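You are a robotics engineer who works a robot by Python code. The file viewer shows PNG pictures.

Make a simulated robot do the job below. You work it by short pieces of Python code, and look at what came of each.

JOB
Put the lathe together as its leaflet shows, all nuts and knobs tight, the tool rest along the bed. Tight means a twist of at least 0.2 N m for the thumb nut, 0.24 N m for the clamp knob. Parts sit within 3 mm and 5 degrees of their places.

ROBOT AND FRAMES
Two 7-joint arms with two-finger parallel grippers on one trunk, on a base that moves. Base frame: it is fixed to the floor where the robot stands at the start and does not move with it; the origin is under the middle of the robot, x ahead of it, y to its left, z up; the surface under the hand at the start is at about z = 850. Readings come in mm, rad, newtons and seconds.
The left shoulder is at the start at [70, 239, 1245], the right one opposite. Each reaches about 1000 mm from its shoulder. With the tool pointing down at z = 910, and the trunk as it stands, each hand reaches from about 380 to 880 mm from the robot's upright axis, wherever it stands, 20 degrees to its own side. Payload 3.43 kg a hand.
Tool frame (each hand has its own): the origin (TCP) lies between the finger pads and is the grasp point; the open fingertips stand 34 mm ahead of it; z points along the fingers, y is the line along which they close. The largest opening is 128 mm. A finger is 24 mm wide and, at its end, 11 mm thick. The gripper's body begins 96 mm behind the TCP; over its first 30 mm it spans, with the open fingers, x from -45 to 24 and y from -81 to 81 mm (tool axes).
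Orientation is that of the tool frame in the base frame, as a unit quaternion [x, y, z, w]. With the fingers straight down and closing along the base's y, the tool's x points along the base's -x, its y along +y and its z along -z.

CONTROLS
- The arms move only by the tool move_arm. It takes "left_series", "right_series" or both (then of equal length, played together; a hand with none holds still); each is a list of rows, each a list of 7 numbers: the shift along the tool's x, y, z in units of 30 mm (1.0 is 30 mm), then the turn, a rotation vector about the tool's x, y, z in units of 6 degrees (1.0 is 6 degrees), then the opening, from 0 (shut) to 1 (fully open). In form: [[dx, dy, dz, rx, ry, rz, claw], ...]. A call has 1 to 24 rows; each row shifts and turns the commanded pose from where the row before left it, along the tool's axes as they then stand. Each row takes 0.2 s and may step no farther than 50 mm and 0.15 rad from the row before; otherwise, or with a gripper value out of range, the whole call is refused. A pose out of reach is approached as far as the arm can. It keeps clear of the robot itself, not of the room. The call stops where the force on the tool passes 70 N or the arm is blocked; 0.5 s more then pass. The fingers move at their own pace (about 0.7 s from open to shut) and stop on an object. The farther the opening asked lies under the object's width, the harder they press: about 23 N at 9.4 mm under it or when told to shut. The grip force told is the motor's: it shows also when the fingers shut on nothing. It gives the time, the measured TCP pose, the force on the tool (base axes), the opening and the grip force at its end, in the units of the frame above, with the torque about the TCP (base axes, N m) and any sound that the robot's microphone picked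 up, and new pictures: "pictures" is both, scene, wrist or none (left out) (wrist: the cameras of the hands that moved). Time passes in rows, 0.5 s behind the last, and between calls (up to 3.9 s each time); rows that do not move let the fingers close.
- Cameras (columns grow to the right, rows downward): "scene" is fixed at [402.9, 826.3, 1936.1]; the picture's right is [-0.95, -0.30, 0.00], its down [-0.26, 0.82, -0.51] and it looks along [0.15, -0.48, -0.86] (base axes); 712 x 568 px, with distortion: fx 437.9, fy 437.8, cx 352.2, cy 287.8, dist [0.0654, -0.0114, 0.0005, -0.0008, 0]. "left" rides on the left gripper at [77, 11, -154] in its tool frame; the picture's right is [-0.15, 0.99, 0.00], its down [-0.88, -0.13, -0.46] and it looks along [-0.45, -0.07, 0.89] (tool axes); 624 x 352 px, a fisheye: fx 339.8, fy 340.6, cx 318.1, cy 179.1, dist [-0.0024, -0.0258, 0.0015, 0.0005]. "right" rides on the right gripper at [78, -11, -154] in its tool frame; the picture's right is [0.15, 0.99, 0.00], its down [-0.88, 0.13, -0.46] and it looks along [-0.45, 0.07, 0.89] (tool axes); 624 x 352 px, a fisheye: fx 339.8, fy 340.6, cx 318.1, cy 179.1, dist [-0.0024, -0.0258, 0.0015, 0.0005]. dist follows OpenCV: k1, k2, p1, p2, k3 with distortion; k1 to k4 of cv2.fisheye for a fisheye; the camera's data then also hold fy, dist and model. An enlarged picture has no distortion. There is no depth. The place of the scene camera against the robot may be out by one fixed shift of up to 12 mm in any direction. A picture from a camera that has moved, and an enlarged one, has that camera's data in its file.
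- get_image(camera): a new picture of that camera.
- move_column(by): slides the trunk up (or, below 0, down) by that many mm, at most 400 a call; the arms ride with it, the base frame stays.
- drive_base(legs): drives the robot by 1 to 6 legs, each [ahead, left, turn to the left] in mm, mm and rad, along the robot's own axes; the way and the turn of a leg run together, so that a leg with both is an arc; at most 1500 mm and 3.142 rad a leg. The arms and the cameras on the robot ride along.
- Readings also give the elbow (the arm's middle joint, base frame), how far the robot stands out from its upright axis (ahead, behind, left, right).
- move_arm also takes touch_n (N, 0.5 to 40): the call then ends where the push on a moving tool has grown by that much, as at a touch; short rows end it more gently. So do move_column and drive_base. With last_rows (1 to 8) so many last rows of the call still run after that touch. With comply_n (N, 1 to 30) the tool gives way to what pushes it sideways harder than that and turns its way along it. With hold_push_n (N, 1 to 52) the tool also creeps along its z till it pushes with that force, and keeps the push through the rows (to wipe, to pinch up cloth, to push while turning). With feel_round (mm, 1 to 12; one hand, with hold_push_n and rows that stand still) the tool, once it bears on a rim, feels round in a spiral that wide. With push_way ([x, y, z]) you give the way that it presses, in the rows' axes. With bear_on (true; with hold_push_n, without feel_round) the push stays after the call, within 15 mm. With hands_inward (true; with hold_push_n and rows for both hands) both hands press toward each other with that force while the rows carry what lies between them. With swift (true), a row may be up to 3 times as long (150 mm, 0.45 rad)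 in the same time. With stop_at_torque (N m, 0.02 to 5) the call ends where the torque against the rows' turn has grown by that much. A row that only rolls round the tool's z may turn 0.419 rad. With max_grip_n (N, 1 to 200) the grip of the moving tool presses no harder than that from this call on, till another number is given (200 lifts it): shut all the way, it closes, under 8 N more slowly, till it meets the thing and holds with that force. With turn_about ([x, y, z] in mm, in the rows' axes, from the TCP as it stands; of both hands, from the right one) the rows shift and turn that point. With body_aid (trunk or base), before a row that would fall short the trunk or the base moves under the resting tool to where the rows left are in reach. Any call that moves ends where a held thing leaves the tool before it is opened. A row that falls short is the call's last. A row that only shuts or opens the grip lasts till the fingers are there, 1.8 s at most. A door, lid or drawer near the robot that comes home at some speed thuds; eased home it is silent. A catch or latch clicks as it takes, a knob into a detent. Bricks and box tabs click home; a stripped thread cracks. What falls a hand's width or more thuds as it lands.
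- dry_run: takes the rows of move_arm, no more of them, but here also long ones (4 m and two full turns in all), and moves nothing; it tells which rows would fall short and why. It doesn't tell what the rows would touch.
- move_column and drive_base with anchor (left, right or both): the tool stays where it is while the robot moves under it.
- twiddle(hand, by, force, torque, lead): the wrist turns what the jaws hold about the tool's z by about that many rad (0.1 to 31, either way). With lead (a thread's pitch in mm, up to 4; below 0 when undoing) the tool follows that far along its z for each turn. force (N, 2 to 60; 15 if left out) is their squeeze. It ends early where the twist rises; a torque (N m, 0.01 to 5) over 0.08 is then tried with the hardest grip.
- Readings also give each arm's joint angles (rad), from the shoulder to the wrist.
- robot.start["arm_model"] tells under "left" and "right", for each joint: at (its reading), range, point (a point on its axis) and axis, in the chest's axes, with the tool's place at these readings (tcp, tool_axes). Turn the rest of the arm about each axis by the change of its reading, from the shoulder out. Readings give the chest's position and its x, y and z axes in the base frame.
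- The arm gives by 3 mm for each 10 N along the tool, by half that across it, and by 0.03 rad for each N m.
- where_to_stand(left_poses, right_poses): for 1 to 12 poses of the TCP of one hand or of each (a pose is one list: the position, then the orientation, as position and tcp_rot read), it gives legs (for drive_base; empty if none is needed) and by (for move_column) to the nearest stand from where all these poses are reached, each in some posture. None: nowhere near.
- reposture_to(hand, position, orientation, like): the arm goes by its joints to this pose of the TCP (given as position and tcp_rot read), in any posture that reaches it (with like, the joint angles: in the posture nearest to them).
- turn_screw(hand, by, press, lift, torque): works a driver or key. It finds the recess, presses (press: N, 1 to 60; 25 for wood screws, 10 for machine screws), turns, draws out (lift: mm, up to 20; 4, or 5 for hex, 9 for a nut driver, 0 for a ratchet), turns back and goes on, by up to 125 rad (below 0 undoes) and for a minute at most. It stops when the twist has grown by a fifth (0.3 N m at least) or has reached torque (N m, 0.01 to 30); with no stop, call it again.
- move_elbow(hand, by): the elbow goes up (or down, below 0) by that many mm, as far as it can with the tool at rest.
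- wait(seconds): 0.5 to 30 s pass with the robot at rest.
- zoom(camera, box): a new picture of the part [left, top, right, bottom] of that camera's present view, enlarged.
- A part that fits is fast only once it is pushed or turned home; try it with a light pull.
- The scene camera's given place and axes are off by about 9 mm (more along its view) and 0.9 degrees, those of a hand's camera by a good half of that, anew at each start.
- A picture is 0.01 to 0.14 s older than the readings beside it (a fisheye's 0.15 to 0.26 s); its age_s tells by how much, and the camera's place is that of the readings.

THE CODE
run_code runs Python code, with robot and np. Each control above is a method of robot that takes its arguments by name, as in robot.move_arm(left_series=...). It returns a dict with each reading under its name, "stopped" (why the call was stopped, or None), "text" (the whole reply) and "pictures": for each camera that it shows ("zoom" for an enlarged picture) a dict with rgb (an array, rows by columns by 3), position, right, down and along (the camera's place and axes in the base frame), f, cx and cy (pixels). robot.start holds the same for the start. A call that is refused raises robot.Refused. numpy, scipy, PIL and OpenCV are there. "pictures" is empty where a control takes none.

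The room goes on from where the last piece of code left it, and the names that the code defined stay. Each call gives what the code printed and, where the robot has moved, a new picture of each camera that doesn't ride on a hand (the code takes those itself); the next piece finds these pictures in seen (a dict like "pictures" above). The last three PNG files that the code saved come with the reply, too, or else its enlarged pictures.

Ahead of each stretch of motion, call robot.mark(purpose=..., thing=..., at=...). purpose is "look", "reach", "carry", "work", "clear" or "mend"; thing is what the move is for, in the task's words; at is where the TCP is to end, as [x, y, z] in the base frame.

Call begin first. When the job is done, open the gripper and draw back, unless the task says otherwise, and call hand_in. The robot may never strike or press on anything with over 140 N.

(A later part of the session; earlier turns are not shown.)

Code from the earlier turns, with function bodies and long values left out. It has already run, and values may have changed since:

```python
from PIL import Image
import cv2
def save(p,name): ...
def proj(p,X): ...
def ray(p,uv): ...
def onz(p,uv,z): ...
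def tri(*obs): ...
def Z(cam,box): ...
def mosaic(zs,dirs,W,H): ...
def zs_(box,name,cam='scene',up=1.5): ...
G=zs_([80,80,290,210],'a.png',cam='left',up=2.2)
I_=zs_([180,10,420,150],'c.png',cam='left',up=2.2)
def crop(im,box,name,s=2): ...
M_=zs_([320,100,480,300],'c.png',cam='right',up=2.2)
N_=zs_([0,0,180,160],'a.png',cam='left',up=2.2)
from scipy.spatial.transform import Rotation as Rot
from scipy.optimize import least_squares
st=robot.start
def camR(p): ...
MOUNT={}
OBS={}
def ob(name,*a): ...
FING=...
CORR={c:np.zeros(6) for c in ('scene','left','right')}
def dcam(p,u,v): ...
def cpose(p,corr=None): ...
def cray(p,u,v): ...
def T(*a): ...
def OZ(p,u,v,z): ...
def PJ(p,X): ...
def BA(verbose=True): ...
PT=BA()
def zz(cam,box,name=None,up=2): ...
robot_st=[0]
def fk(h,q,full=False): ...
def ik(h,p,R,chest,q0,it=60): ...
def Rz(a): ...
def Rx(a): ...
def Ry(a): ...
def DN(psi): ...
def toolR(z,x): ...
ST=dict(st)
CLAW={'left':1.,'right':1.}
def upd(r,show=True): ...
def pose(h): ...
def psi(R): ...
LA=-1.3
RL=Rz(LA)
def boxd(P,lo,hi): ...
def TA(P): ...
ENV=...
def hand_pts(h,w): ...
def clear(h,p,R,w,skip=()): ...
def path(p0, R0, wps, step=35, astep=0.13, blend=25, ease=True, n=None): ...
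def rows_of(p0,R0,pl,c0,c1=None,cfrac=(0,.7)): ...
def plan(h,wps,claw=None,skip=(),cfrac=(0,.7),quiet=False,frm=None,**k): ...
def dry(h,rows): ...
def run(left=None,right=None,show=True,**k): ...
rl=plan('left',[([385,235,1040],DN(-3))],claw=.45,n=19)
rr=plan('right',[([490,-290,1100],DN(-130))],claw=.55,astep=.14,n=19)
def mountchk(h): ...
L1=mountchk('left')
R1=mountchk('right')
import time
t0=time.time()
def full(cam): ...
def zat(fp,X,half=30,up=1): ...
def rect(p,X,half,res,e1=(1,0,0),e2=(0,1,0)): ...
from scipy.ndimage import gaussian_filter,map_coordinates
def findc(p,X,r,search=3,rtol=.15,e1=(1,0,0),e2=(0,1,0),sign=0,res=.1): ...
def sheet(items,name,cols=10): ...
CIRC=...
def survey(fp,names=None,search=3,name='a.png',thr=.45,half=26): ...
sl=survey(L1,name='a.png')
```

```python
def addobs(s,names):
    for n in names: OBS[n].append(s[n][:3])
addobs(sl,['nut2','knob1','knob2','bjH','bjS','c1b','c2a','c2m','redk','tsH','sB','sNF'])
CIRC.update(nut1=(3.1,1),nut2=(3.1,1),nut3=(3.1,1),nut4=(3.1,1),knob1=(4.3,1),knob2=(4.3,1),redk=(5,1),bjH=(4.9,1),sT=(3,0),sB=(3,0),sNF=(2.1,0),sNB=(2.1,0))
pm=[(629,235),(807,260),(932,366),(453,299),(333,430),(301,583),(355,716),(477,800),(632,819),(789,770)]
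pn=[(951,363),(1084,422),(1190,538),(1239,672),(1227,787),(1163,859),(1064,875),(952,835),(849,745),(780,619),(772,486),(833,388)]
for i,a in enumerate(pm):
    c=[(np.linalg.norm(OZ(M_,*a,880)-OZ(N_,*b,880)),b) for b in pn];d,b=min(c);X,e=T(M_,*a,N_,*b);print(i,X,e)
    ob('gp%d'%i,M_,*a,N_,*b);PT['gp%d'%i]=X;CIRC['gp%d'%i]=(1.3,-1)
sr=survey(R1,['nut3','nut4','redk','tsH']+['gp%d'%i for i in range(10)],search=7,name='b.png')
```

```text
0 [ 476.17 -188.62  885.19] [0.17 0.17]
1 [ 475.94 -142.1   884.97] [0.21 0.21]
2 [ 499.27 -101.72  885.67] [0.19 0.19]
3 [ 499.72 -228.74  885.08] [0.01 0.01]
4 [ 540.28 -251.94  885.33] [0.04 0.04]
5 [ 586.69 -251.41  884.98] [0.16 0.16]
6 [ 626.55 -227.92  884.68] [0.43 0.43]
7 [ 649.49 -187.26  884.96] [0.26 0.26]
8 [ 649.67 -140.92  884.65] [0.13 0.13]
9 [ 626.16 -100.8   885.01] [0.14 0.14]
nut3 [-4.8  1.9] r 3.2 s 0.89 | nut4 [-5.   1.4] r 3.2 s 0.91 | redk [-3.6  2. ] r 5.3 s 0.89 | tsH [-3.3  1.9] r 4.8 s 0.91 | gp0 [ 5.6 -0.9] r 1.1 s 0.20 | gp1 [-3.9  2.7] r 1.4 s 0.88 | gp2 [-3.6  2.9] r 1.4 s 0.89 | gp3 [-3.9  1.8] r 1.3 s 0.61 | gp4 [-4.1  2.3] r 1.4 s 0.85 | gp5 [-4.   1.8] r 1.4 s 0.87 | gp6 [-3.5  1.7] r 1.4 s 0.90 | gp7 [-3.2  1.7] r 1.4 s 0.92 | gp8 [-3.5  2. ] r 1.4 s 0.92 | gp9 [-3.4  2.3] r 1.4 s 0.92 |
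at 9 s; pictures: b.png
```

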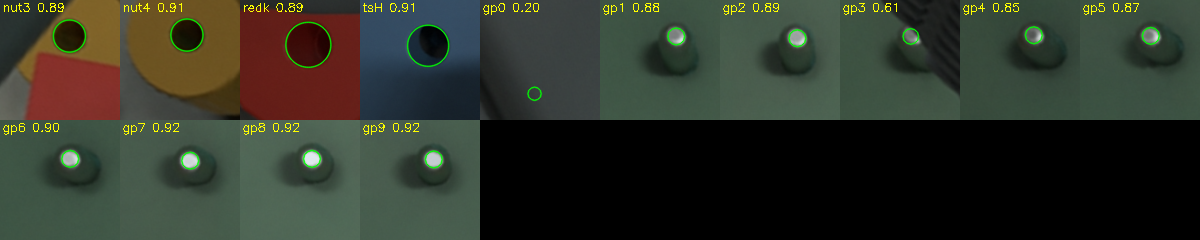

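```python
addobs(sr,['nut3','nut4','redk','tsH']+['gp%d'%i for i in (1,2,4,5,6,7,8,9)])
def nomM(sg):
    M=np.array([[-.1475*sg,.989,0],[-.8804,-.1315*sg,-.4557],[-.4508,-.0667*sg,.8901]]).T;U,_,V=np.linalg.svd(M);return (U@V,np.array([77.5,11.4*sg,-154.]))
MOUNT={'left':nomM(1),'right':nomM(-1)};MN=dict(MOUNT)
SOFF={};SIG=[.6,.0008]
def cpose(p,corr=None):
    c=CORR[p['cam']];R=camR(p);o=SOFF.get((p['cam'],p['st']),np.zeros(6))
    R=Rot.from_rotvec(o[3:]).as_matrix()@R
    return R@Rot.from_rotvec(c[3:]).as_matrix(),p['position']+o[:3]+R@c[:3]
def tool_from(p):
    o=SOFF.get((p['cam'],p['st']),np.zeros(6));Rm,tm=MOUNT[p['cam']];R=Rot.from_rotvec(o[3:]).as_matrix()@camR(p)@Rm.T
    return p['position']+o[:3]-R@tm,R
def BA(verbose=(),sig=None):
    sig=sig or SIG
    key=lambda p:(p['cam'],p['st'] if p['cam']!='scene' else 0)
    names=[n for n in OBS if len({key(o[0]) for o in OBS[n]})>1]
    X0=np.array([T(*[x for o in OBS[n] for x in o])[0] for n in names]);cams=['scene','left','right']
    sts=[('scene',0)]+sorted({key(o[0]) for n in names for o in OBS[n]}-{('scene',0)});ns=len(sts)
    ii=[];cc=[];Rs=[];ts=[];ds=[];ws=[];ss=[]
    for i,n in enumerate(names):
        for p,u,v in OBS[n]:
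            ii.append(i);cc.append(cams.index(p['cam']));Rs.append(camR(p));ts.append(p['position']);ds.append(dcam(p,u,v));ws.append(p['f']*p['up']/1.0);ss.append(sts.index(key(p)))
    ii,cc,Rs,ts,ds,ws,ss=map(np.array,(ii,cc,Rs,ts,ds,ws,ss));ws=np.minimum(ws,np.where(cc==0,4000,2500))
    fd=[dcam(p,u,v) for p,u,v,_,_ in FING];o0=27;x0_=o0+6*(ns-1)
    def res(x):
        c=x[:18].reshape(3,6);f=x[18:21];m=x[21:27].reshape(2,3);o=np.vstack([np.zeros(6),x[o0:x0_].reshape(-1,6)]);X=x[x0_:].reshape(-1,3)
        Rc=Rot.from_rotvec(c[:,3:]).as_matrix();Ro=Rot.from_rotvec(o[:,3:]).as_matrix()
        Y=np.einsum('nji,nj->ni',Ro[ss],X[ii]-ts-o[ss,:3])
        Y=np.einsum('nji,nj->ni',Rs,Y)-c[cc,:3]
        Y=np.einsum('nji,nj->ni',Rc[cc],Y);Y/=np.linalg.norm(Y,axis=1)[:,None]
        r=[((Y-ds)*ws[:,None]).ravel()]
        for (p,u,v,sx,sy),d in zip(FING,fd):
            k=cams.index(p['cam']);Rm,tm=MN[p['cam']]
            y=Rc[k].T@(Rm.T@(np.array([sx*(12+f[0]),sy*(64+f[1]),34+f[2]])-tm-m[k-1])-c[k,:3])
            r.append((y/np.linalg.norm(y)-d)*700)
        r+=[c[0,:3]/8,c[0,3:]/.015,c[1:,:3].ravel()/3.5,c[1:,3:].ravel()/.006,f/np.array([1,.5,1]),m.ravel()/.4,(o[1:,:3]/sig[0]).ravel(),(o[1:,3:]/sig[1]).ravel()]
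        return np.concatenate(r)
    x0=np.r_[np.concatenate([CORR[c] for c in cams]),np.zeros(9),np.concatenate([SOFF.get(k,np.zeros(6)) for k in sts[1:]]),X0.ravel()]
    xs=np.r_[[1,1,1,.002,.002,.002]*3,np.ones(9),[1,1,1,.002,.002,.002]*(ns-1),np.ones(X0.size)]
    s=least_squares(res,x0,loss='soft_l1',x_scale=xs,max_nfev=25)
    for k,c in enumerate(cams):CORR[c]=s.x[6*k:6*k+6]
    for k,h in enumerate(cams[1:]):MOUNT[h]=(MN[h][0],MN[h][1]+s.x[21+3*k:24+3*k])
    for k in range(1,ns):SOFF[sts[k]]=s.x[o0+6*k-6:o0+6*k]
    PT.update(zip(names,s.x[x0_:].reshape(-1,3)))
    r=res(s.x);e=np.linalg.norm(r[:3*len(ii)].reshape(-1,3),axis=1);sd=np.sqrt(np.diag(np.linalg.inv(s.jac.T@s.jac)))
    for k,c in enumerate(cams):print(c,CORR[c][:3],np.degrees(CORR[c][3:]),'sd',sd[6*k:6*k+3],np.degrees(sd[6*k+3:6*k+6]))
    print('cost %.1f'%s.cost,'f',s.x[18:21],'m',s.x[21:27],'fing',np.linalg.norm(r[3*len(ii):3*len(ii)+3*len(FING)].reshape(-1,3),axis=1).round(1))
    for k in range(max(1,ns-6),ns):print(' ',sts[k],SOFF[sts[k]][:3],np.degrees(SOFF[sts[k]][3:]),'rms %.2f'%np.sqrt((e[ss==k]**2).mean()))
    print('big',[(names[ii[j]],sts[ss[j]],round(e[j],1)) for j in np.where(e>2.5)[0]])
    for n in verbose:print(' ',n,PT[n],end='')
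    print()
BA(['sT','tsH'],sig=[.02,.0001])
BA(['sT','tsH','bjH','sB'])
```

```text
scene [ 5.79 -2.66  0.8 ] [ 0.59 -0.62  1.34] sd [1.92 1.46 1.98] [0.06 0.08 0.06]
left [1.81 2.3  6.75] [ 0.16 -0.24  0.2 ] sd [0.54 0.7  1.57] [0.08 0.05 0.05]
right [-0.1  -2.55 -1.58] [-0.18  0.09 -0.15] sd [0.52 0.76 1.45] [0.07 0.05 0.05]
cost 58.7 f [-0.49  0.37  0.44] m [-0.16 -0.24  0.05 -0.26 -0.26 -0.13] fing [0.4 0.8 0.5 0.4 0.6 0.9 0.3 0.3]
  ('left', 0) [-0.01 -0.   -0.  ] [-0.    0.05 -0.  ] rms 0.91
  ('left', 3) [0.01 0.   0.  ] [0.   0.02 0.  ] rms 0.65
  ('right', 0) [ 0. -0.  0.] [-0. -0. -0.] rms 0.81
  ('right', 3) [ 0. -0. -0.] [-0.  0.  0.] rms 0.77
big [('sB', ('right', 0), np.float64(2.8)), ('u4', ('left', 0), np.float64(2.7))]
  sT [719.99 215.92 936.55]  tsH [ 780.68 -182.56  868.7 ]
scene [ 6.43 -3.88  0.63] [ 0.56 -0.66  1.36] sd [2.13 1.94 2.39] [0.09 0.09 0.08]
left [1.21 2.7  5.99] [ 0.15 -0.16  0.23] sd [0.53 0.7  1.67] [0.1  0.08 0.07]
right [-0.66 -2.15 -2.21] [-0.18  0.15 -0.16] sd [0.56 0.7  1.6 ] [0.09 0.08 0.08]
cost 37.0 f [-0.48  0.45 -0.05] m [-0.08  0.03  0.12 -0.08 -0.01 -0.11] fing [0.4 0.9 0.5 0.2 0.5 1.  0.3 0.3]
  ('left', 0) [-0.28 -0.2  -0.2 ] [ 0.01  0.01 -0.  ] rms 0.70
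  ('left', 3) [0.19 0.14 0.51] [-0.01 -0.01 -0.01] rms 0.37
  ('right', 0) [-0.06 -0.05  0.18] [-0.01 -0.   -0.04] rms 0.68
  ('right', 3) [ 0.16  0.13 -0.49] [-0.   -0.01  0.08] rms 0.40
big [('sB', ('right', 0), np.float64(2.9))]
  sT [720.1  215.82 937.55]  tsH [ 780.96 -182.31  869.39]  bjH [557.48 373.8  871.15]  sB [723.51 355.9  938.46]
at 9 s; pictures: none, as the robot has not moved
```

```python
FP={}
def sync(h):
    if h not in FP or FP[h]['st']!=robot_st[0]:FP[h]=full(h)
    return FP[h]
def pose(h):return tool_from(sync(h))
def upd(r,show=True):
    for k,v in r.items():
        if k not in('pictures','text','stopped'):ST[k]=v
    robot_st[0]+=1
    if show:
        print('stop:',r.get('stopped'),'| t',r.get('clock'))
        for h in (show if isinstance(show,(list,tuple)) else ('left','right')):
            p,R=pose(h)
            print(' ',h,p,'z',R[:,2].round(4).tolist(),'psi %.2f'%psi(R),'rd',np.array(ST[h+'_position'])-p,'F',ST[h+'_force'],'M',ST[h+'_wrist_torque'],'w',ST[h+'_grip_width'],'g',ST[h+'_grasp_force'],'q',np.round(ST[h+'_joint angles'],2))
        extra=[l for l in r['text'].split('\n') if not any(l.startswith(k) for k in st.keys()) and 'joints allow' not in l]
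        if extra:print('  ',' / '.join(extra))
    return r
rr=plan('right',[([725,-140,1135],DN(-203)),([787,-128,1060],DN(-275.9))],astep=.14)
dry('right',rr)
robot.mark(purpose='reach',thing='tailstock',at=[787,-128,1060])
run(right=rr)
R2=sync('right');save(R2,'a.png')
T1=zz('right',[200,0,440,200],'b.png',up=1.8)
```

```text
right 20 rows; clear: [('wall', 56, 19, [0, 0, -236])]
dry right every row is in reach
stop: None | t 14.0
  right [ 786.58 -128.46 1059.06] z [0.004, 0.0023, -1.0] psi 84.13 rd [-0.08 -1.04  0.24] F [0.2, -0.5, -0.5] M [0.03, 0.01, -0.02] w 71.2 g 0.2 q [ 1.67  0.8  -1.8   1.79 -1.54  1.4   2.65]
at 14 s; pictures: scene, a.png, b.png
```

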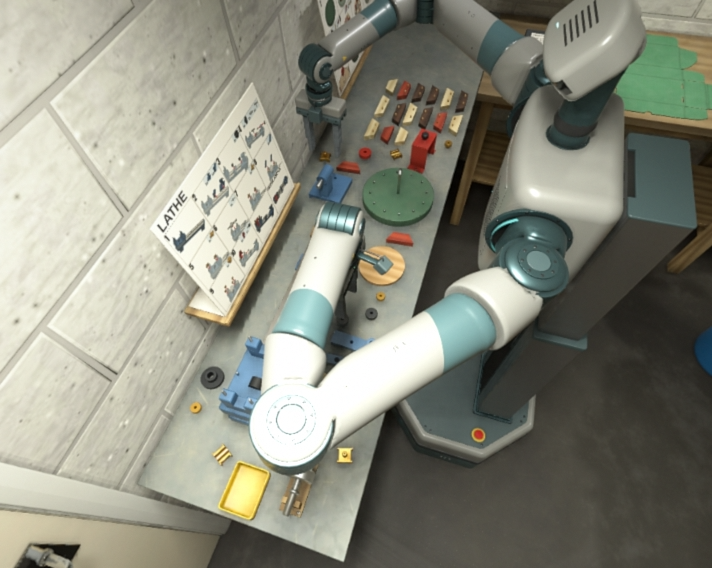

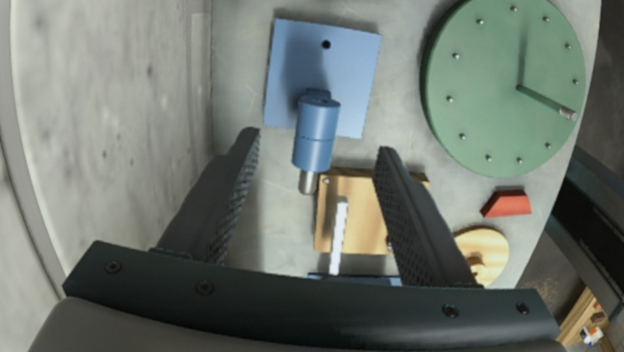

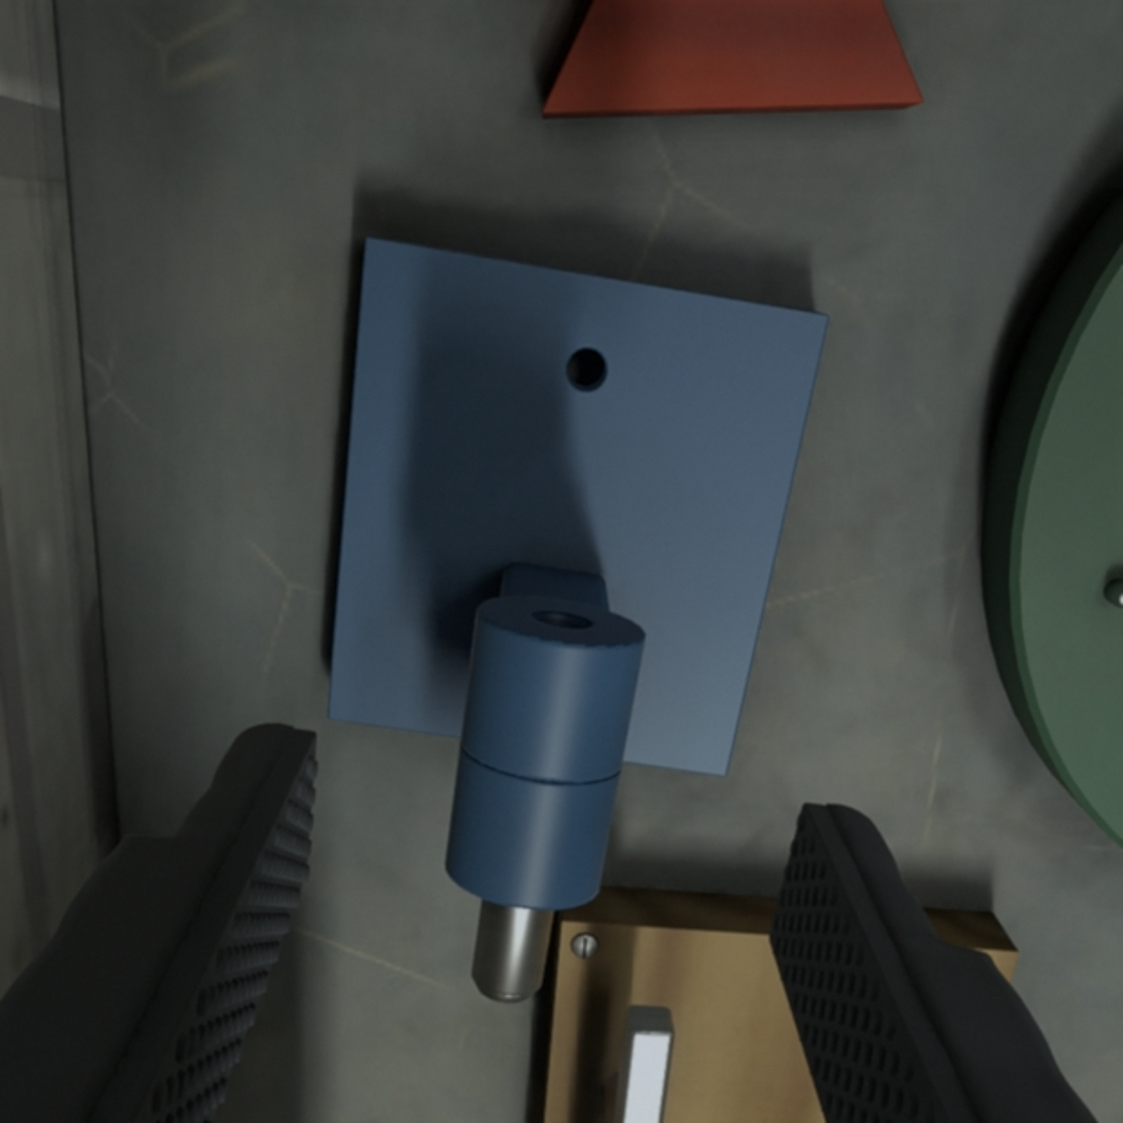

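```python
s=survey(R2,['tsH']+['gp%d'%i for i in range(10)],search=4,name='a.png')
addobs(s,[n for n in s if s[n][3]>.8])
ob('wbs2',T1,584,945,M_,843,1152)
ob('tsC1',T1,829,316,G,391,588,M_,378,966);ob('tsC2',T1,726,774,G,778,567,M_,718,1037)
BA(['tsH','tsC1','tsC2','sT','sB'])
zt=PT['tsH'][2]
cs=[OZ(T1,*c,zt) for c in((366,238),(829,316),(726,774),(329,718))];print(np.array(cs))
print('yaw',[np.degrees(np.arctan2(-(b-a)[0],(b-a)[1])) for a,b in((cs[0],cs[3]),(cs[1],cs[2]))],[np.linalg.norm(cs[i]-cs[i-1]) for i in range(4)])
T2=zz('scene',[300,150,365,210],'b.png',up=1.3)
```

```text
tsH [0.7 1.2] r 4.8 s 0.91 | gp0 [2.6 1.4] r 1.4 s 0.80 | gp1 [4.  1.6] r 1.1 s 0.36 | gp2 [2.4 0.7] r 1.4 s 0.82 | gp3 [2.4 1.5] r 1.4 s 0.82 | gp4 [2.3 1.7] r 1.4 s 0.85 | gp5 [2.  1.5] r 1.4 s 0.85 | gp6 [1.5 1.5] r 1.4 s 0.86 | gp7 [1.5 1.1] r 1.4 s 0.86 | gp8 [1.3 1.1] r 1.4 s 0.83 | gp9 [1.5 0.9] r 1.4 s 0.85 | 
scene [ 6.83 -4.51 -0.81] [ 0.5  -0.69  1.36] sd [2.04 1.84 2.44] [0.08 0.09 0.07]
left [1.14 2.66 5.53] [ 0.14 -0.1   0.24] sd [0.53 0.7  1.61] [0.1  0.07 0.07]
right [-0.87 -1.95 -2.95] [-0.12  0.2  -0.16] sd [0.49 0.68 1.57] [0.07 0.07 0.07]
cost 45.0 f [-0.45  0.65  0.  ] m [-0.07 -0.1   0.06 -0.13  0.01 -0.06] fing [0.5 0.8 0.4 0.2 0.5 1.  0.3 0.3]
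  ('left', 0) [-0.17 -0.12 -0.35] [ 0.    0.01 -0.  ] rms 0.73
  ('left', 3) [0.13 0.43 0.5 ] [ 0. -0. -0.] rms 0.35
  ('right', 0) [ 0.18 -0.04 -0.11] [-0.01 -0.01 -0.07] rms 0.80
  ('right', 3) [ 0.01  0.19 -0.94] [ 0.   -0.    0.07] rms 0.40
  ('right', 4) [-0.12 -0.45  0.99] [-0.    0.01  0.01] rms 0.41
big [('sB', ('right', 0), np.float64(3.0)), ('tsC2', ('right', 0), np.float64(3.0))]
  tsH [ 781.34 -181.94  868.81]  tsC1 [ 725.98 -196.21  868.11]  tsC2 [737.49 -82.15 867.12]  sT [720.2  216.38 937.45]  sB [723.58 356.61 938.48]
[[ 833.05 -207.09  868.81]
 [ 725.99 -196.32  868.81]
 [ 737.6   -82.97  868.81]
 [ 844.26  -93.29  868.81]]
yaw [np.float64(-5.628935290078495), np.float64(-5.850389943421986)] [np.float64(114.35624201365711), np.float64(107.60013409181911), np.float64(113.95247910808497), np.float64(107.15964791382956)]
at 14 s; pictures: a.png, b.png
```

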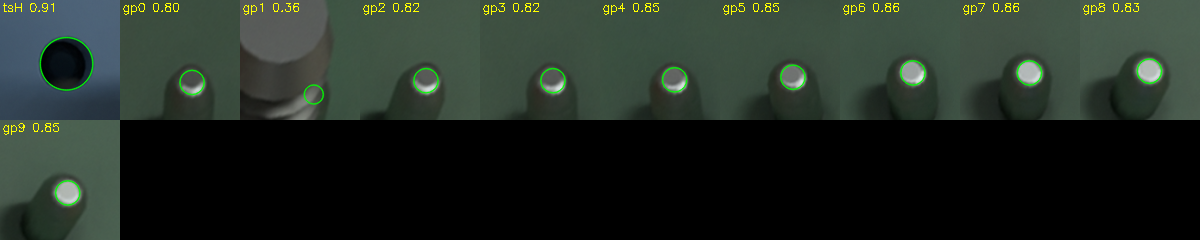

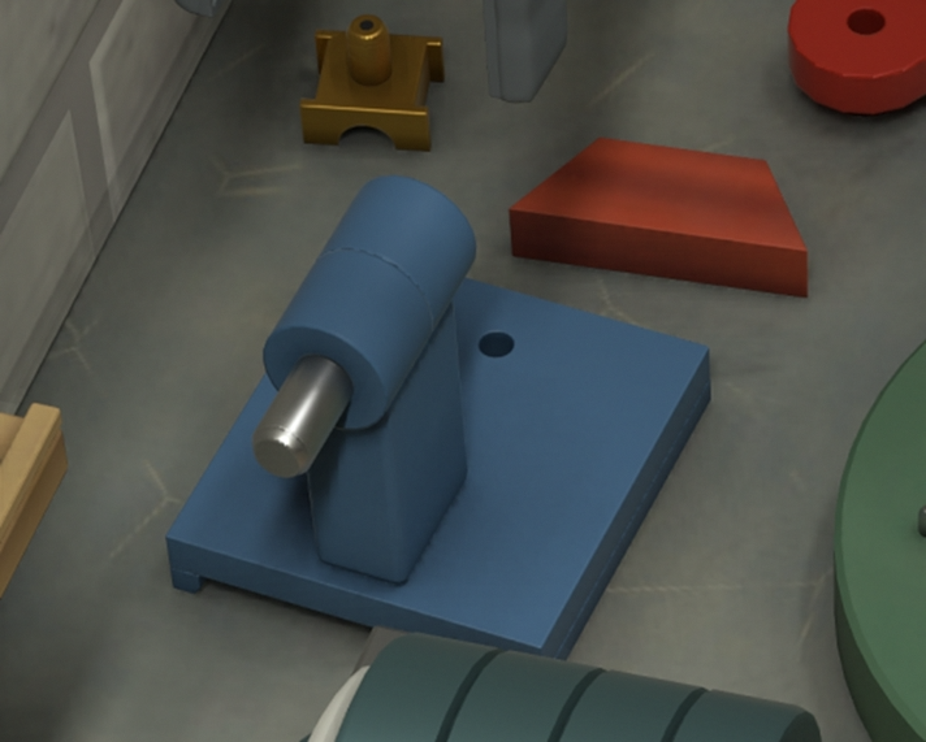

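```python
yawT=-5.75;aT=Rz(yawT)@[0,1,0];nT=Rz(yawT)@[1,0,0];hT=PT['tsH']
def loc(X):d=X-hT;return np.array([d@nT,d@aT,X[2]])
def OP(p,u,v,P0,n):
    t,d=cray(p,u,v);return t+d*((np.array(P0)-t)@n)/(d@n)
for z in (940,946,950):print(z,'bore',loc(OZ(T1,561,620,z)),loc(OZ(T1,476,612,z)),loc(OZ(T1,645,634,z)),'rear',loc(OZ(T1,447,866,z)),loc(OZ(T1,600,888,z)),'shaft',loc(OZ(T1,473,968,z)),loc(OZ(T1,542,977,z)),'T2',loc(OZ(T2,283,452,z)),'G',loc(OZ(G,713,848,z)))
print('shaft by plane',loc(OP(T2,283,452,hT,nT)),loc(OP(G,713,848,hT,nT)))
print('column',loc(OZ(T2,405,583,868.8)),loc(OZ(T2,467,474,868.8)),loc(OZ(T2,320,560,868.8)),'corners',[loc(c) for c in cs])
print('lip',loc(OZ(T2,168,539,868.8)),loc(OP(T2,173,586,cs[3],aT)),loc(OP(T2,197,591,cs[3],aT)),loc(OP(T2,200,576,cs[3],aT)))
print('bed',PT['slTF'],PT['slHF'],OZ(I_,670,597,908.5),OZ(I_,722,939,908.5),PT['sNF'],PT['sNB'])
```

```text
940 bore [  0.01  41.64 940.  ] [ 17.31  42.62 940.  ] [-17.39  41.91 940.  ] rear [ 16.64  99.67 940.  ] [-17.82  99.88 940.  ] shaft [  7.75 124.41 940.  ] [ -8.33 124.35 940.  ] T2 [  2.37 116.44 940.  ] G [  3.08  91.61 940.  ]
946 bore [  0.27  40.14 946.  ] [ 17.19  41.1  946.  ] [-16.76  40.39 946.  ] rear [ 16.53  96.9  946.  ] [-17.18  97.1  946.  ] shaft [  7.84 121.1  946.  ] [ -7.89 121.05 946.  ] T2 [ -0.54 121.5  946.  ] G [  0.45  94.84 946.  ]
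950 bore [  0.44  39.14 950.  ] [ 17.11  40.08 950.  ] [-16.34  39.39 950.  ] rear [ 16.46  95.06 950.  ] [-16.75  95.25 950.  ] shaft [  7.89 118.9  950.  ] [ -7.6  118.84 950.  ] T2 [ -2.48 124.87 950.  ] G [ -1.31  96.99 950.  ]
shaft by plane [ -0.   120.56 944.89] [  0.    95.39 947.02]
column [-12.19  86.95 868.8 ] [-11.9   45.93 868.8 ] [ 11.87  87.69 868.8 ] corners [array([ 53.97, -19.85, 868.81]), array([-53.63, -19.86, 868.81]), array([-53.43,  94.09, 868.81]), array([ 53.73,  94.51, 868.81])]
lip [ 52.27  95.45 868.8 ] [ 53.53  94.51 849.46] [ 46.38  94.51 850.35] [ 44.78  94.51 856.74]
bed [712.14 120.05 908.53] [719.85 466.21 909.88] [673.64 113.27 908.5 ] [762.42 111.13 908.5 ] [ 695.42  497.26 1039.48] [ 757.29  495.83 1039.24]
at 14 s; pictures: none, as the robot has not moved
```

```python
g=hT+aT*54;g[2]=956
Rg=DN(yawT+90)
robot.mark(purpose='reach',thing='tailstock',at=g.tolist())
rr=plan('right',[(g+[0,0,50],Rg),(g,None)],claw=.40,skip=['tsk0'],step=25)
run(right=rr)
def grip(h,c=0.,n=1,**k):return run(**{h:[[0,0,0,0,0,0,c]]*n},**k)
grip('right')
R3=sync('right');Ta=zz('right',[230,0,400,170],'a.png',up=1.3)
```

```text
right 6 rows; clear: [('wall', 57, 4, [0, 0, -236])]
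stop: None | t 15.8
  right [ 786.37 -128.51  954.24] z [-0.0068, -0.0016, -1.0] psi 84.03 rd [-0.07 -1.09  0.06] F [0.8, 0.7, 0.3] M [-0.02, 0.01, -0.01] w 51.4 g 0.0 q [ 1.52  0.77 -1.86  1.72 -1.66  1.26  2.65]
stop: None | t 16.6
  right [ 786.32 -128.09  954.26] z [-0.0086, -0.0015, -1.0] psi 84.01 rd [-0.02 -1.21  0.14] F [-0.3, -0.2, 0.8] M [-0.02, 0.03, 0.0] w 0.1 g 15.9 q [ 1.52  0.76 -1.86  1.72 -1.66  1.26  2.65]
   left_mean force: [-0.09, 0.03, 0.14] / right_mean force: [-0.04, 0.15, 0.24]
at 17 s; pictures: scene, a.png
```

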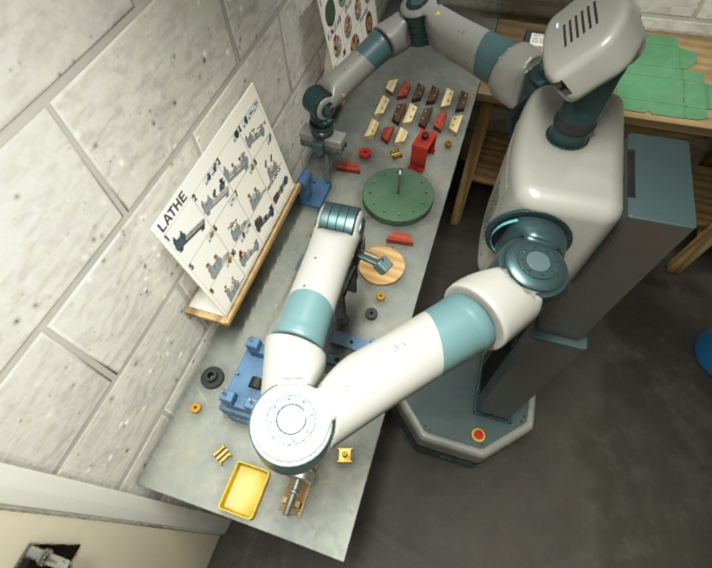

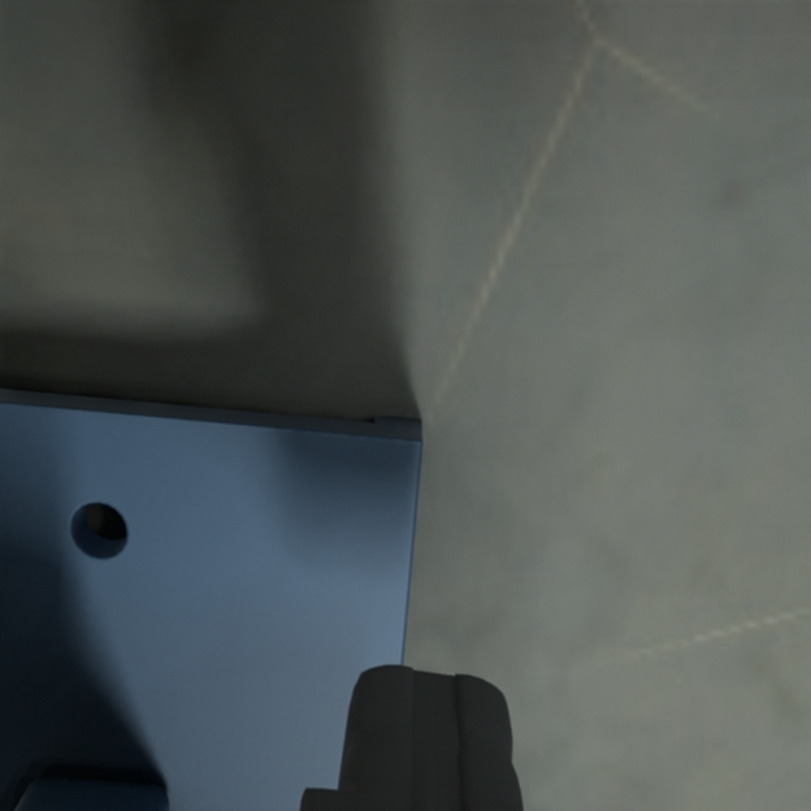

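```python
Image.fromarray(R3['rgb']).resize((1248,704),Image.BICUBIC).save('a.png')
T3=zz('scene',[280,130,370,220],'b.png',up=1.5)
print(np.round(np.array(rr),3))
print(OZ(Ta,99,530,868.8),OZ(Ta,421,441,868.8))
```

```text
[[-0.01 -0.    0.39 -0.01  0.01 -0.    0.51]
 [-0.01 -0.    0.77 -0.01  0.01 -0.01  0.48]
 [-0.01 -0.    0.77 -0.01  0.01 -0.01  0.44]
 [-0.   -0.    0.77 -0.    0.   -0.    0.41]
 [-0.   -0.    0.54  0.    0.    0.    0.4 ]
 [ 0.    0.    0.23  0.    0.    0.    0.4 ]]
[ 841.54 -144.37  868.8 ] [ 787.23 -161.77  868.8 ]
at 17 s; pictures: a.png, b.png
```

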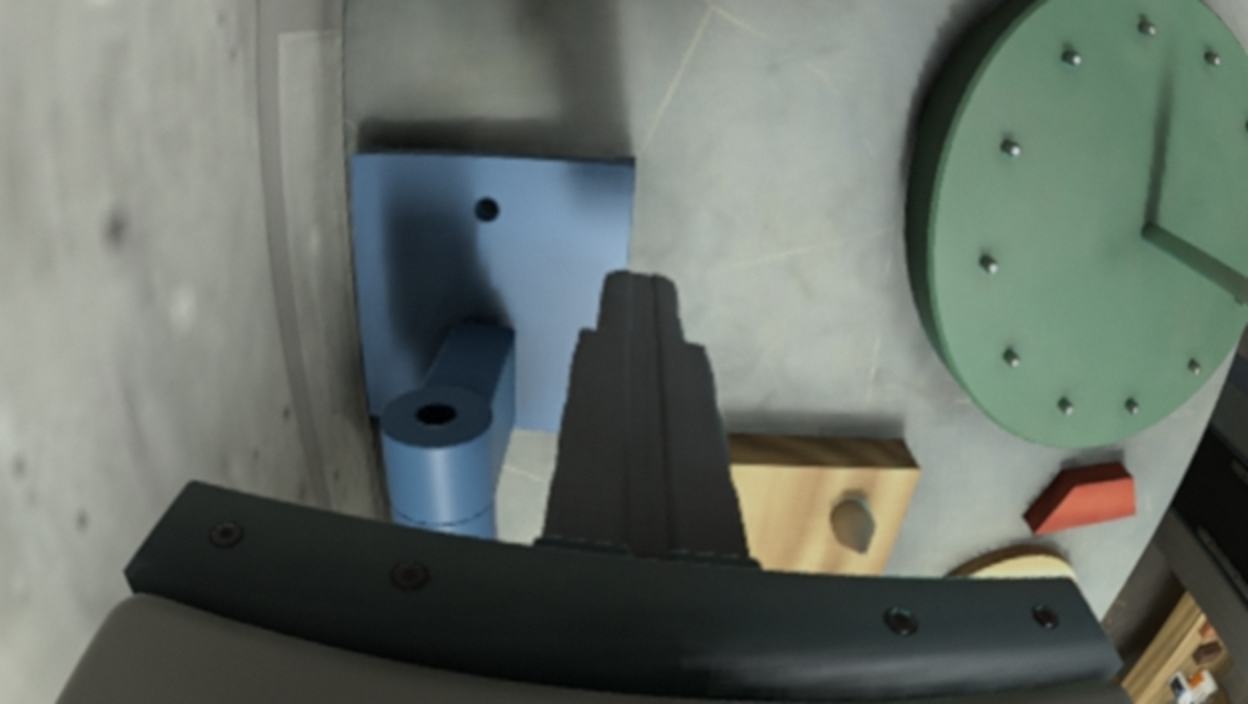

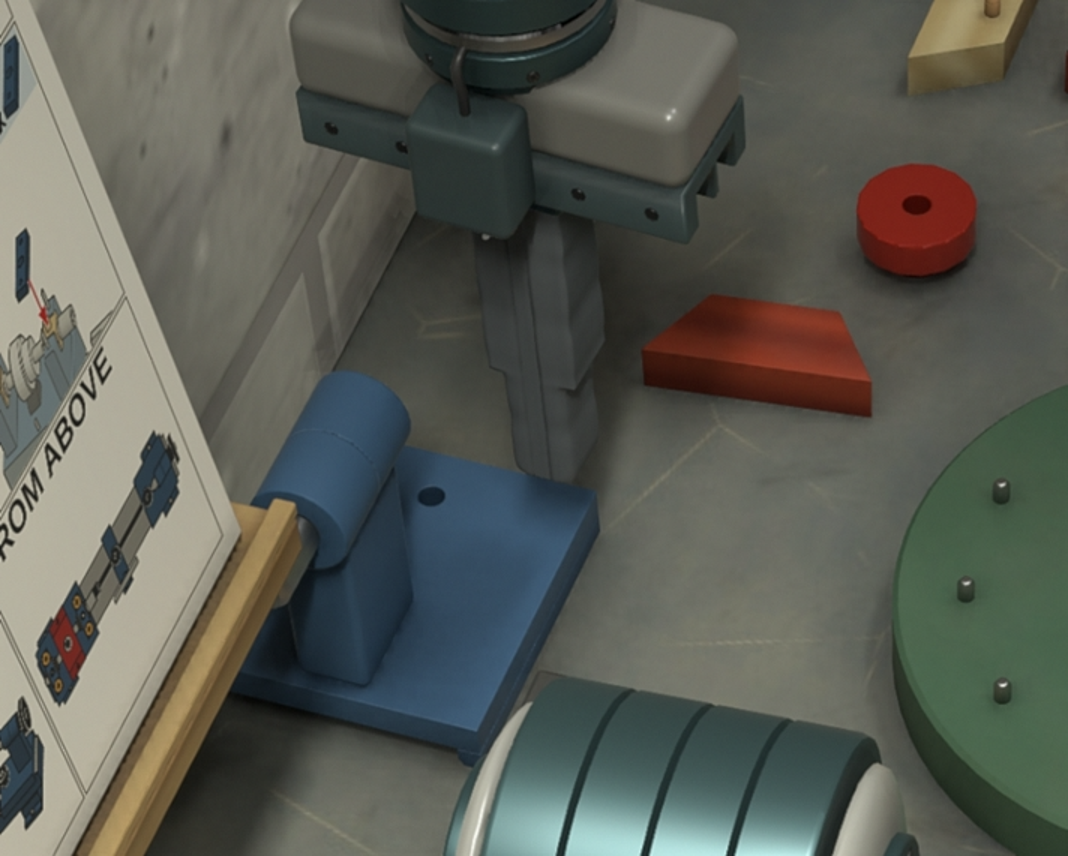

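```python
HIST=[]
def sync(h):
    if h not in FP or FP[h]['st']!=robot_st[0]:FP[h]=full(h);HIST.append(FP[h])
    return FP[h]
p,R=pose('right')
for uv in ((298,90),(302,140),(697,195),(690,243)):print(R.T@(OP(T3,*uv,p+R@[-24,0,0],R[:,0])-p))
for uv in ((415,208),(515,237),(410,120),(525,140)):print('box',R.T@(OP(T3,*uv,p+R@[-45,0,0],R[:,0])-p))
T4=zz('right',[165,60,335,260],'a.png',up=1.5)
OBS.pop('tsH');OBS.pop('tsC1');OBS.pop('tsC2');CIRC['tsH2']=(4.8,1)
PT['tsH2']=OZ(Ta,99,530,868.8);s=survey(sync('right'),['tsH2']+['gp%d'%i for i in range(10)],search=4,name='b.png')
addobs(s,[n for n in s if s[n][3]>.8 and n!='tsH2']);ob('tsH2',*s['tsH2'][:3],T3,431,496);BA(['tsH2'])
```

```text
[ -24.    -63.12 -116.11]
[-24.   -64.63 -96.55]
[ -24.     68.53 -116.8 ]
[-24.    65.16 -97.34]
box [ -45.    -15.55 -102.93]
box [ -45.     17.48 -102.24]
box [ -45.    -13.11 -136.85]
box [ -45.     24.42 -140.94]
tsH2 [0.  0.1] r 4.8 s 0.90 | gp1 [-0.9  1. ] r 1.1 s 0.39 | gp2 [-1.   0.2] r 1.4 s 0.61 | gp4 [-1.   0.1] r 1.4 s 0.66 | gp5 [-0.9  0.1] r 1.4 s 0.71 | gp6 [-0.9  0.1] r 1.4 s 0.75 | gp7 [-0.8  0.1] r 1.4 s 0.80 | gp8 [-0.8  0.2] r 1.4 s 0.80 | gp9 [-0.8  0.2] r 1.4 s 0.79 | 
scene [ 6.33 -4.74 -0.32] [ 0.49 -0.66  1.34] sd [2.05 1.86 2.41] [0.08 0.09 0.08]
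left [1.12 2.83 5.76] [ 0.19 -0.09  0.23] sd [0.53 0.71 1.62] [0.1  0.08 0.07]
right [-0.99 -1.89 -2.81] [-0.11  0.21 -0.17] sd [0.49 0.68 1.57] [0.08 0.08 0.08]
cost 39.8 f [-0.46  0.6  -0.01] m [-0.06 -0.09  0.04 -0.12  0.06 -0.04] fing [0.5 0.7 0.4 0.2 0.5 1.  0.3 0.3]
  ('left', 0) [-0.14 -0.09 -0.45] [ 0.    0.01 -0.  ] rms 0.70
  ('left', 3) [0.13 0.36 0.56] [ 0. -0.  0.] rms 0.37
  ('right', 0) [ 0.11 -0.05 -0.08] [-0.01 -0.01 -0.08] rms 0.69
  ('right', 3) [-0.03  0.19 -0.88] [ 0.01 -0.    0.07] rms 0.43
  ('right', 4) [-0.27 -0.43  0.73] [-0.01  0.02  0.01] rms 0.32
  ('right', 6) [0.21 0.04 0.05] [ 0.   -0.01 -0.  ] rms 0.06
big [('sB', ('right', 0), np.float64(2.9))]
  tsH2 [ 841.86 -144.12  868.57]
at 17 s; pictures: a.png, b.png
```

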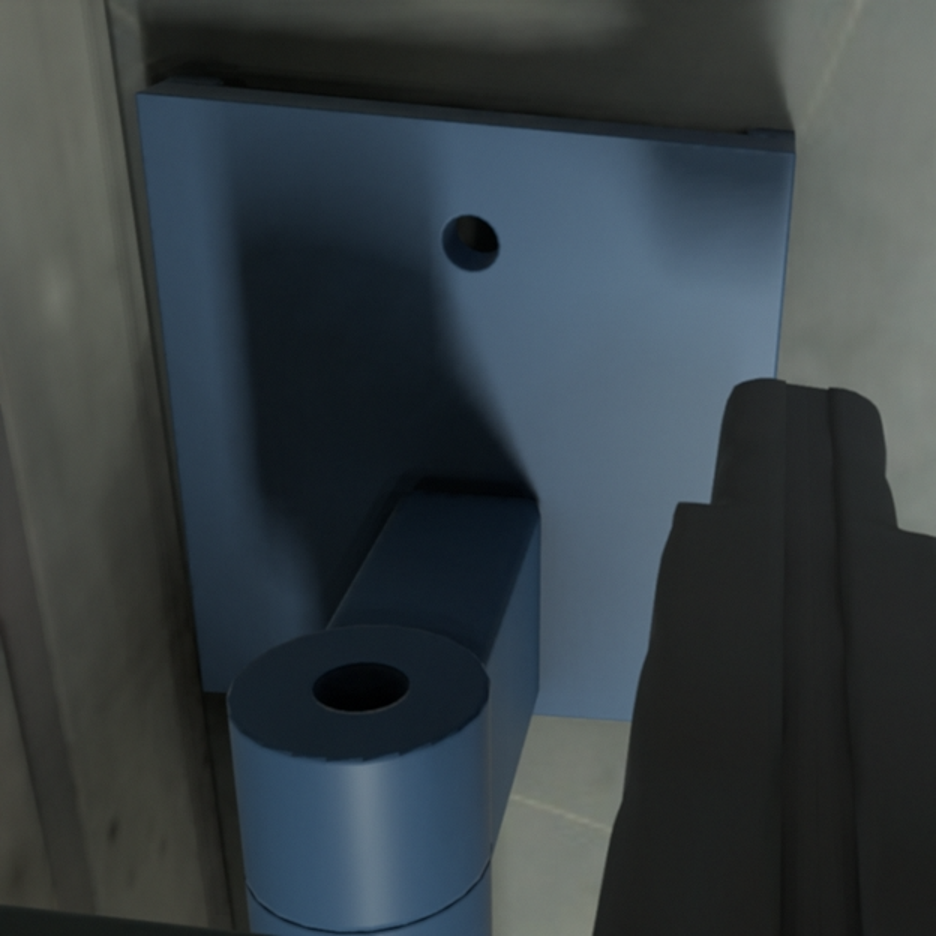

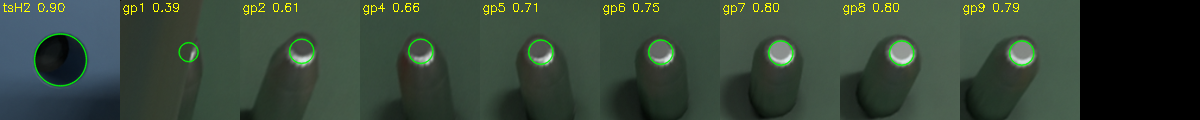

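```python
def hand_pts(h,w):
    P=[];sg=1 if h=='left' else -1
    def bx(x,y,z,n=(2,2,2)):
        g=np.meshgrid(np.linspace(*x,n[0]),np.linspace(*y,n[1]),np.linspace(*z,n[2]));P.append(np.c_[g[0].ravel(),g[1].ravel(),g[2].ravel(),np.zeros(g[0].size)])
    for s in(1,-1):
        bx((-12,12),(s*w/2,s*(w/2+11)),(10,34),(3,2,4));bx((-13,13),(s*w/2,s*(w/2+18)),(-110,8),(3,2,10))
    bx((-24,24),(-67,67),(-150,-96),(4,13,6));bx((-45,-24),(-23,23),(-145,-101),(2,4,5));bx((60,105),(sg*11-22,sg*11+22),(-190,-142),(5,5,5))
    P.append(np.array([[0,0,-170,34],[0,0,-195,38],[0,0,-236,64]],float))
    return np.vstack(P)
hT=PT['tsH2'];c0,c1,c2=[OZ(T4,*c,868.6) for c in((138,95),(795,152),(203,692))]
yawT=np.degrees(np.arctan2((c0-c1)[1],(c0-c1)[0]));print(c0,c1,yawT,np.degrees(np.arctan2(-(c2-c0)[0],(c2-c0)[1])),'wall',OZ(T4,108,0,850),OZ(T4,240,930,850))
aT=Rz(yawT)@[0,1,0];nT=Rz(yawT)@[1,0,0];print('bore',loc(OZ(T4,361,687,946)),loc(OZ(T4,313,690,946)),loc(OZ(T4,410,685,946)))
ax=hT+aT*54;ax[2]=946
Rg=Rz(yawT)@Ry(-11)@DN(90);g=ax-Rg[:,2]*(34-13);print(Rg[:,2],g)
ENV.pop('tsk0');ENV['tsk0']=([829,-86,850],[865,-2,964])
rr=plan('right',[(g-aT*48+[-20,0,0],Rz(yawT)@Ry(-8)@DN(90)),(g-aT*42,Rg),(g,None)],claw=.45,cfrac=(0,.35),step=14,blend=6,astep=.06);dry('right',rr)
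print([ (round(clear('right',p,R,r[6]*128)['tsk0'][0])) for (p,R),r in zip(path(*pose('right'),[(g-aT*48+[-20,0,0],Rz(yawT)@Ry(-8)@DN(90)),(g-aT*42,Rg),(g,None)],step=14,blend=6,astep=.06),rr)])
```

```text
[ 894.18 -165.96  868.6 ] [ 787.32 -161.79  868.6 ] -2.2370280063848433 -2.7688485136692496 wall [ 904.59 -178.06  850.  ] [908.59  26.53 850.  ]
bore [  0.53  40.52 946.  ] [  6.98  41.51 946.  ] [ -6.05  39.67 946.  ]
[ 0.19 -0.01 -0.98] [839.97 -90.01 966.61]
right 9 rows; clear: [('tsk0', 6, 5, [-13, -29, 8]), ('wall', 20, 8, [-24, -67, -96]), ('rest', 57, 8, [-13, 47, 8])]
dry right every row is in reach
[16, 17, 20, 18, 13, 6, 6, 7, 6]
at 17 s; pictures: scene
```

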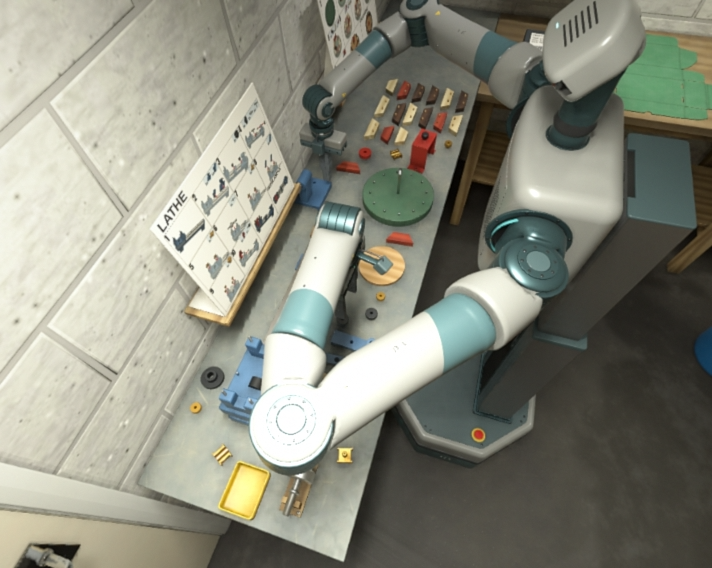

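```python
robot.mark(purpose='mend',thing='tailstock',at=g.tolist())
run(right=rr,touch_n=6)
def view(h,name='a.png',s=1.5):
    p=sync(h);Image.fromarray(p['rgb']).resize((int(624*s),int(352*s)),Image.BICUBIC).save(name)
view('right')
```

```text
stop: None | t 21.0
  right [840.42 -91.04 967.65] z [0.1911, -0.0087, -0.9815] psi 88.09 rd [ 0.28  1.44 -0.35] F [0.3, 0.3, 0.1] M [0.01, -0.01, 0.01] w 57.7 g 0.1 q [ 1.53  0.69 -1.85  1.71 -1.83  1.19  2.7 ]
at 21 s; pictures: scene, a.png
```

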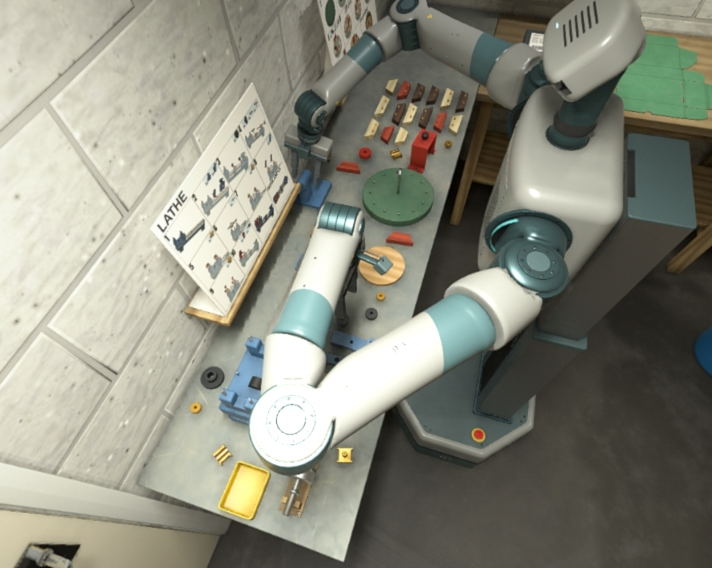

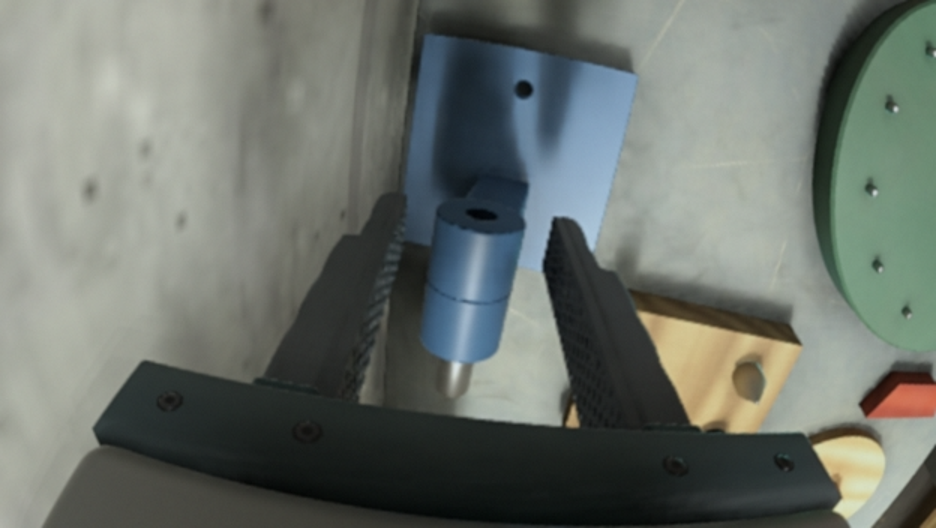

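```python
robot.mark(purpose='reach',thing='tailstock',at=g.tolist())
grip('right')
p,R=pose('right');Tg=zz('right',[250,0,450,190],None,up=1.5);Rgrip=(p,R)
ENV.pop('tsk0')
Rr=Rz(LA+180-yawT)
hole_t=R.T@(hT-p);print('hole in tool',hole_t)
Rp=Rr@R;pp=np.r_[PT['sT'][:2],908.5+12]-Rp@hole_t;print(pp,Rp[:,2])
ey=RL@[0,1,0];ex=RL@[1,0,0];ez=np.array([0,0,1.])
w=[(p+[-5,0,25],R),(p+[-70,-15,105],Rz(20)@R),([715,-85,1085],Rz(100)@R),([700,-20,1085],Rz(165)@R),(pp-ey*32+ez*45,Rp)]
rr=plan('right',w,astep=.12,step=30);dry('right',rr)
```

```text
stop: None | t 22.1
  right [840.62 -89.17 968.1 ] z [0.198, -0.006, -0.9802] psi 87.74 rd [ 0.08 -0.43 -0.6 ] F [-1.3, -0.7, -0.6] M [0.17, -0.28, 0.04] w 33.1 g 23.3 q [ 1.53  0.69 -1.85  1.71 -1.84  1.18  2.71]
   left_mean force: [0.05, -0.07, -0.19] / right_mean force: [-0.53, 0.25, 0.08]
hole in tool [55.03 16.38 98.13]
[ 722.2   161.46 1020.02] [-0.2   0.   -0.98]
right 32 rows; clear: [('wall', 24, 0, [-24, -67, -96]), ('leaf', 27, 31, [24, 67, -150]), ('shelf', 46, 31, [13, 35, -5])]
dry right every row is in reach
at 22 s; pictures: scene, 139_zoom.png
```

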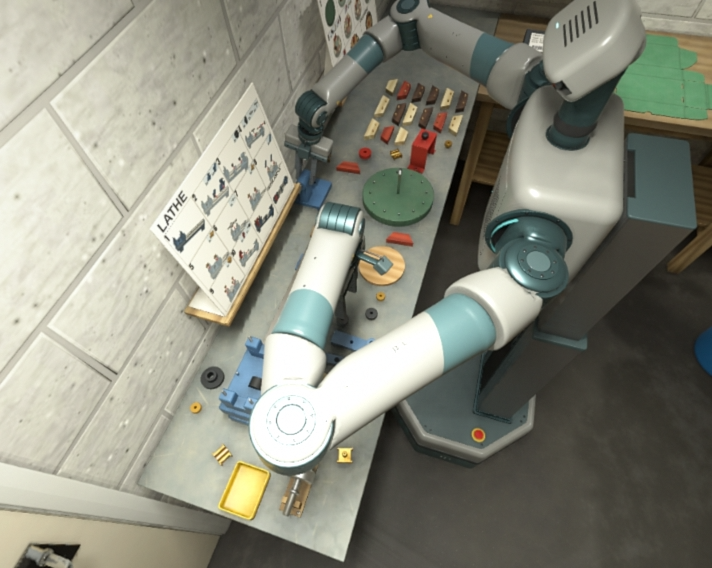

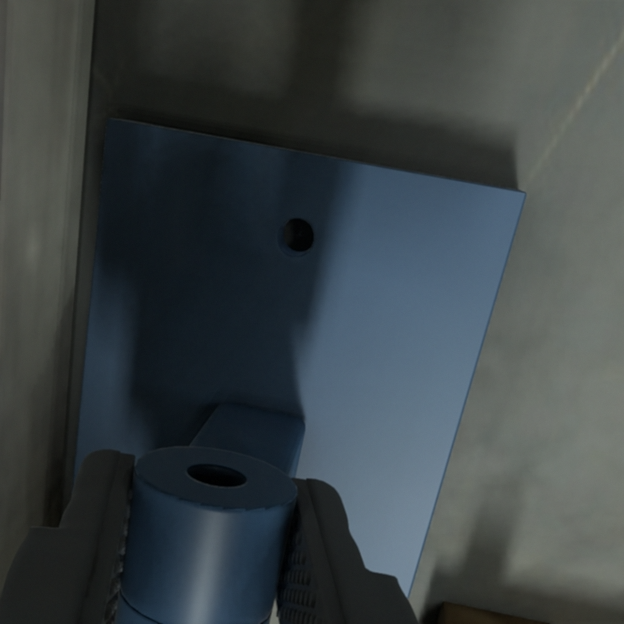

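```python
robot.mark(purpose='carry',thing='tailstock',at=pp.tolist())
run(right=rr)
view('right')
T5=zz('right',[220,0,460,190],'b.png',up=1.6)
```

```text
stop: None | t 30.2
  right [ 719.39  128.24 1064.84] z [-0.2004, 0.0029, -0.9797] psi -91.31 rd [ 0.71 -1.14 -1.24] F [0.8, -0.6, -7.7] M [0.0, -0.01, -0.01] w 32.9 g 22.6 q [ 1.6   0.3  -1.7   1.69 -1.36  1.48 -0.19]
at 30 s; pictures: scene, a.png, b.png
```

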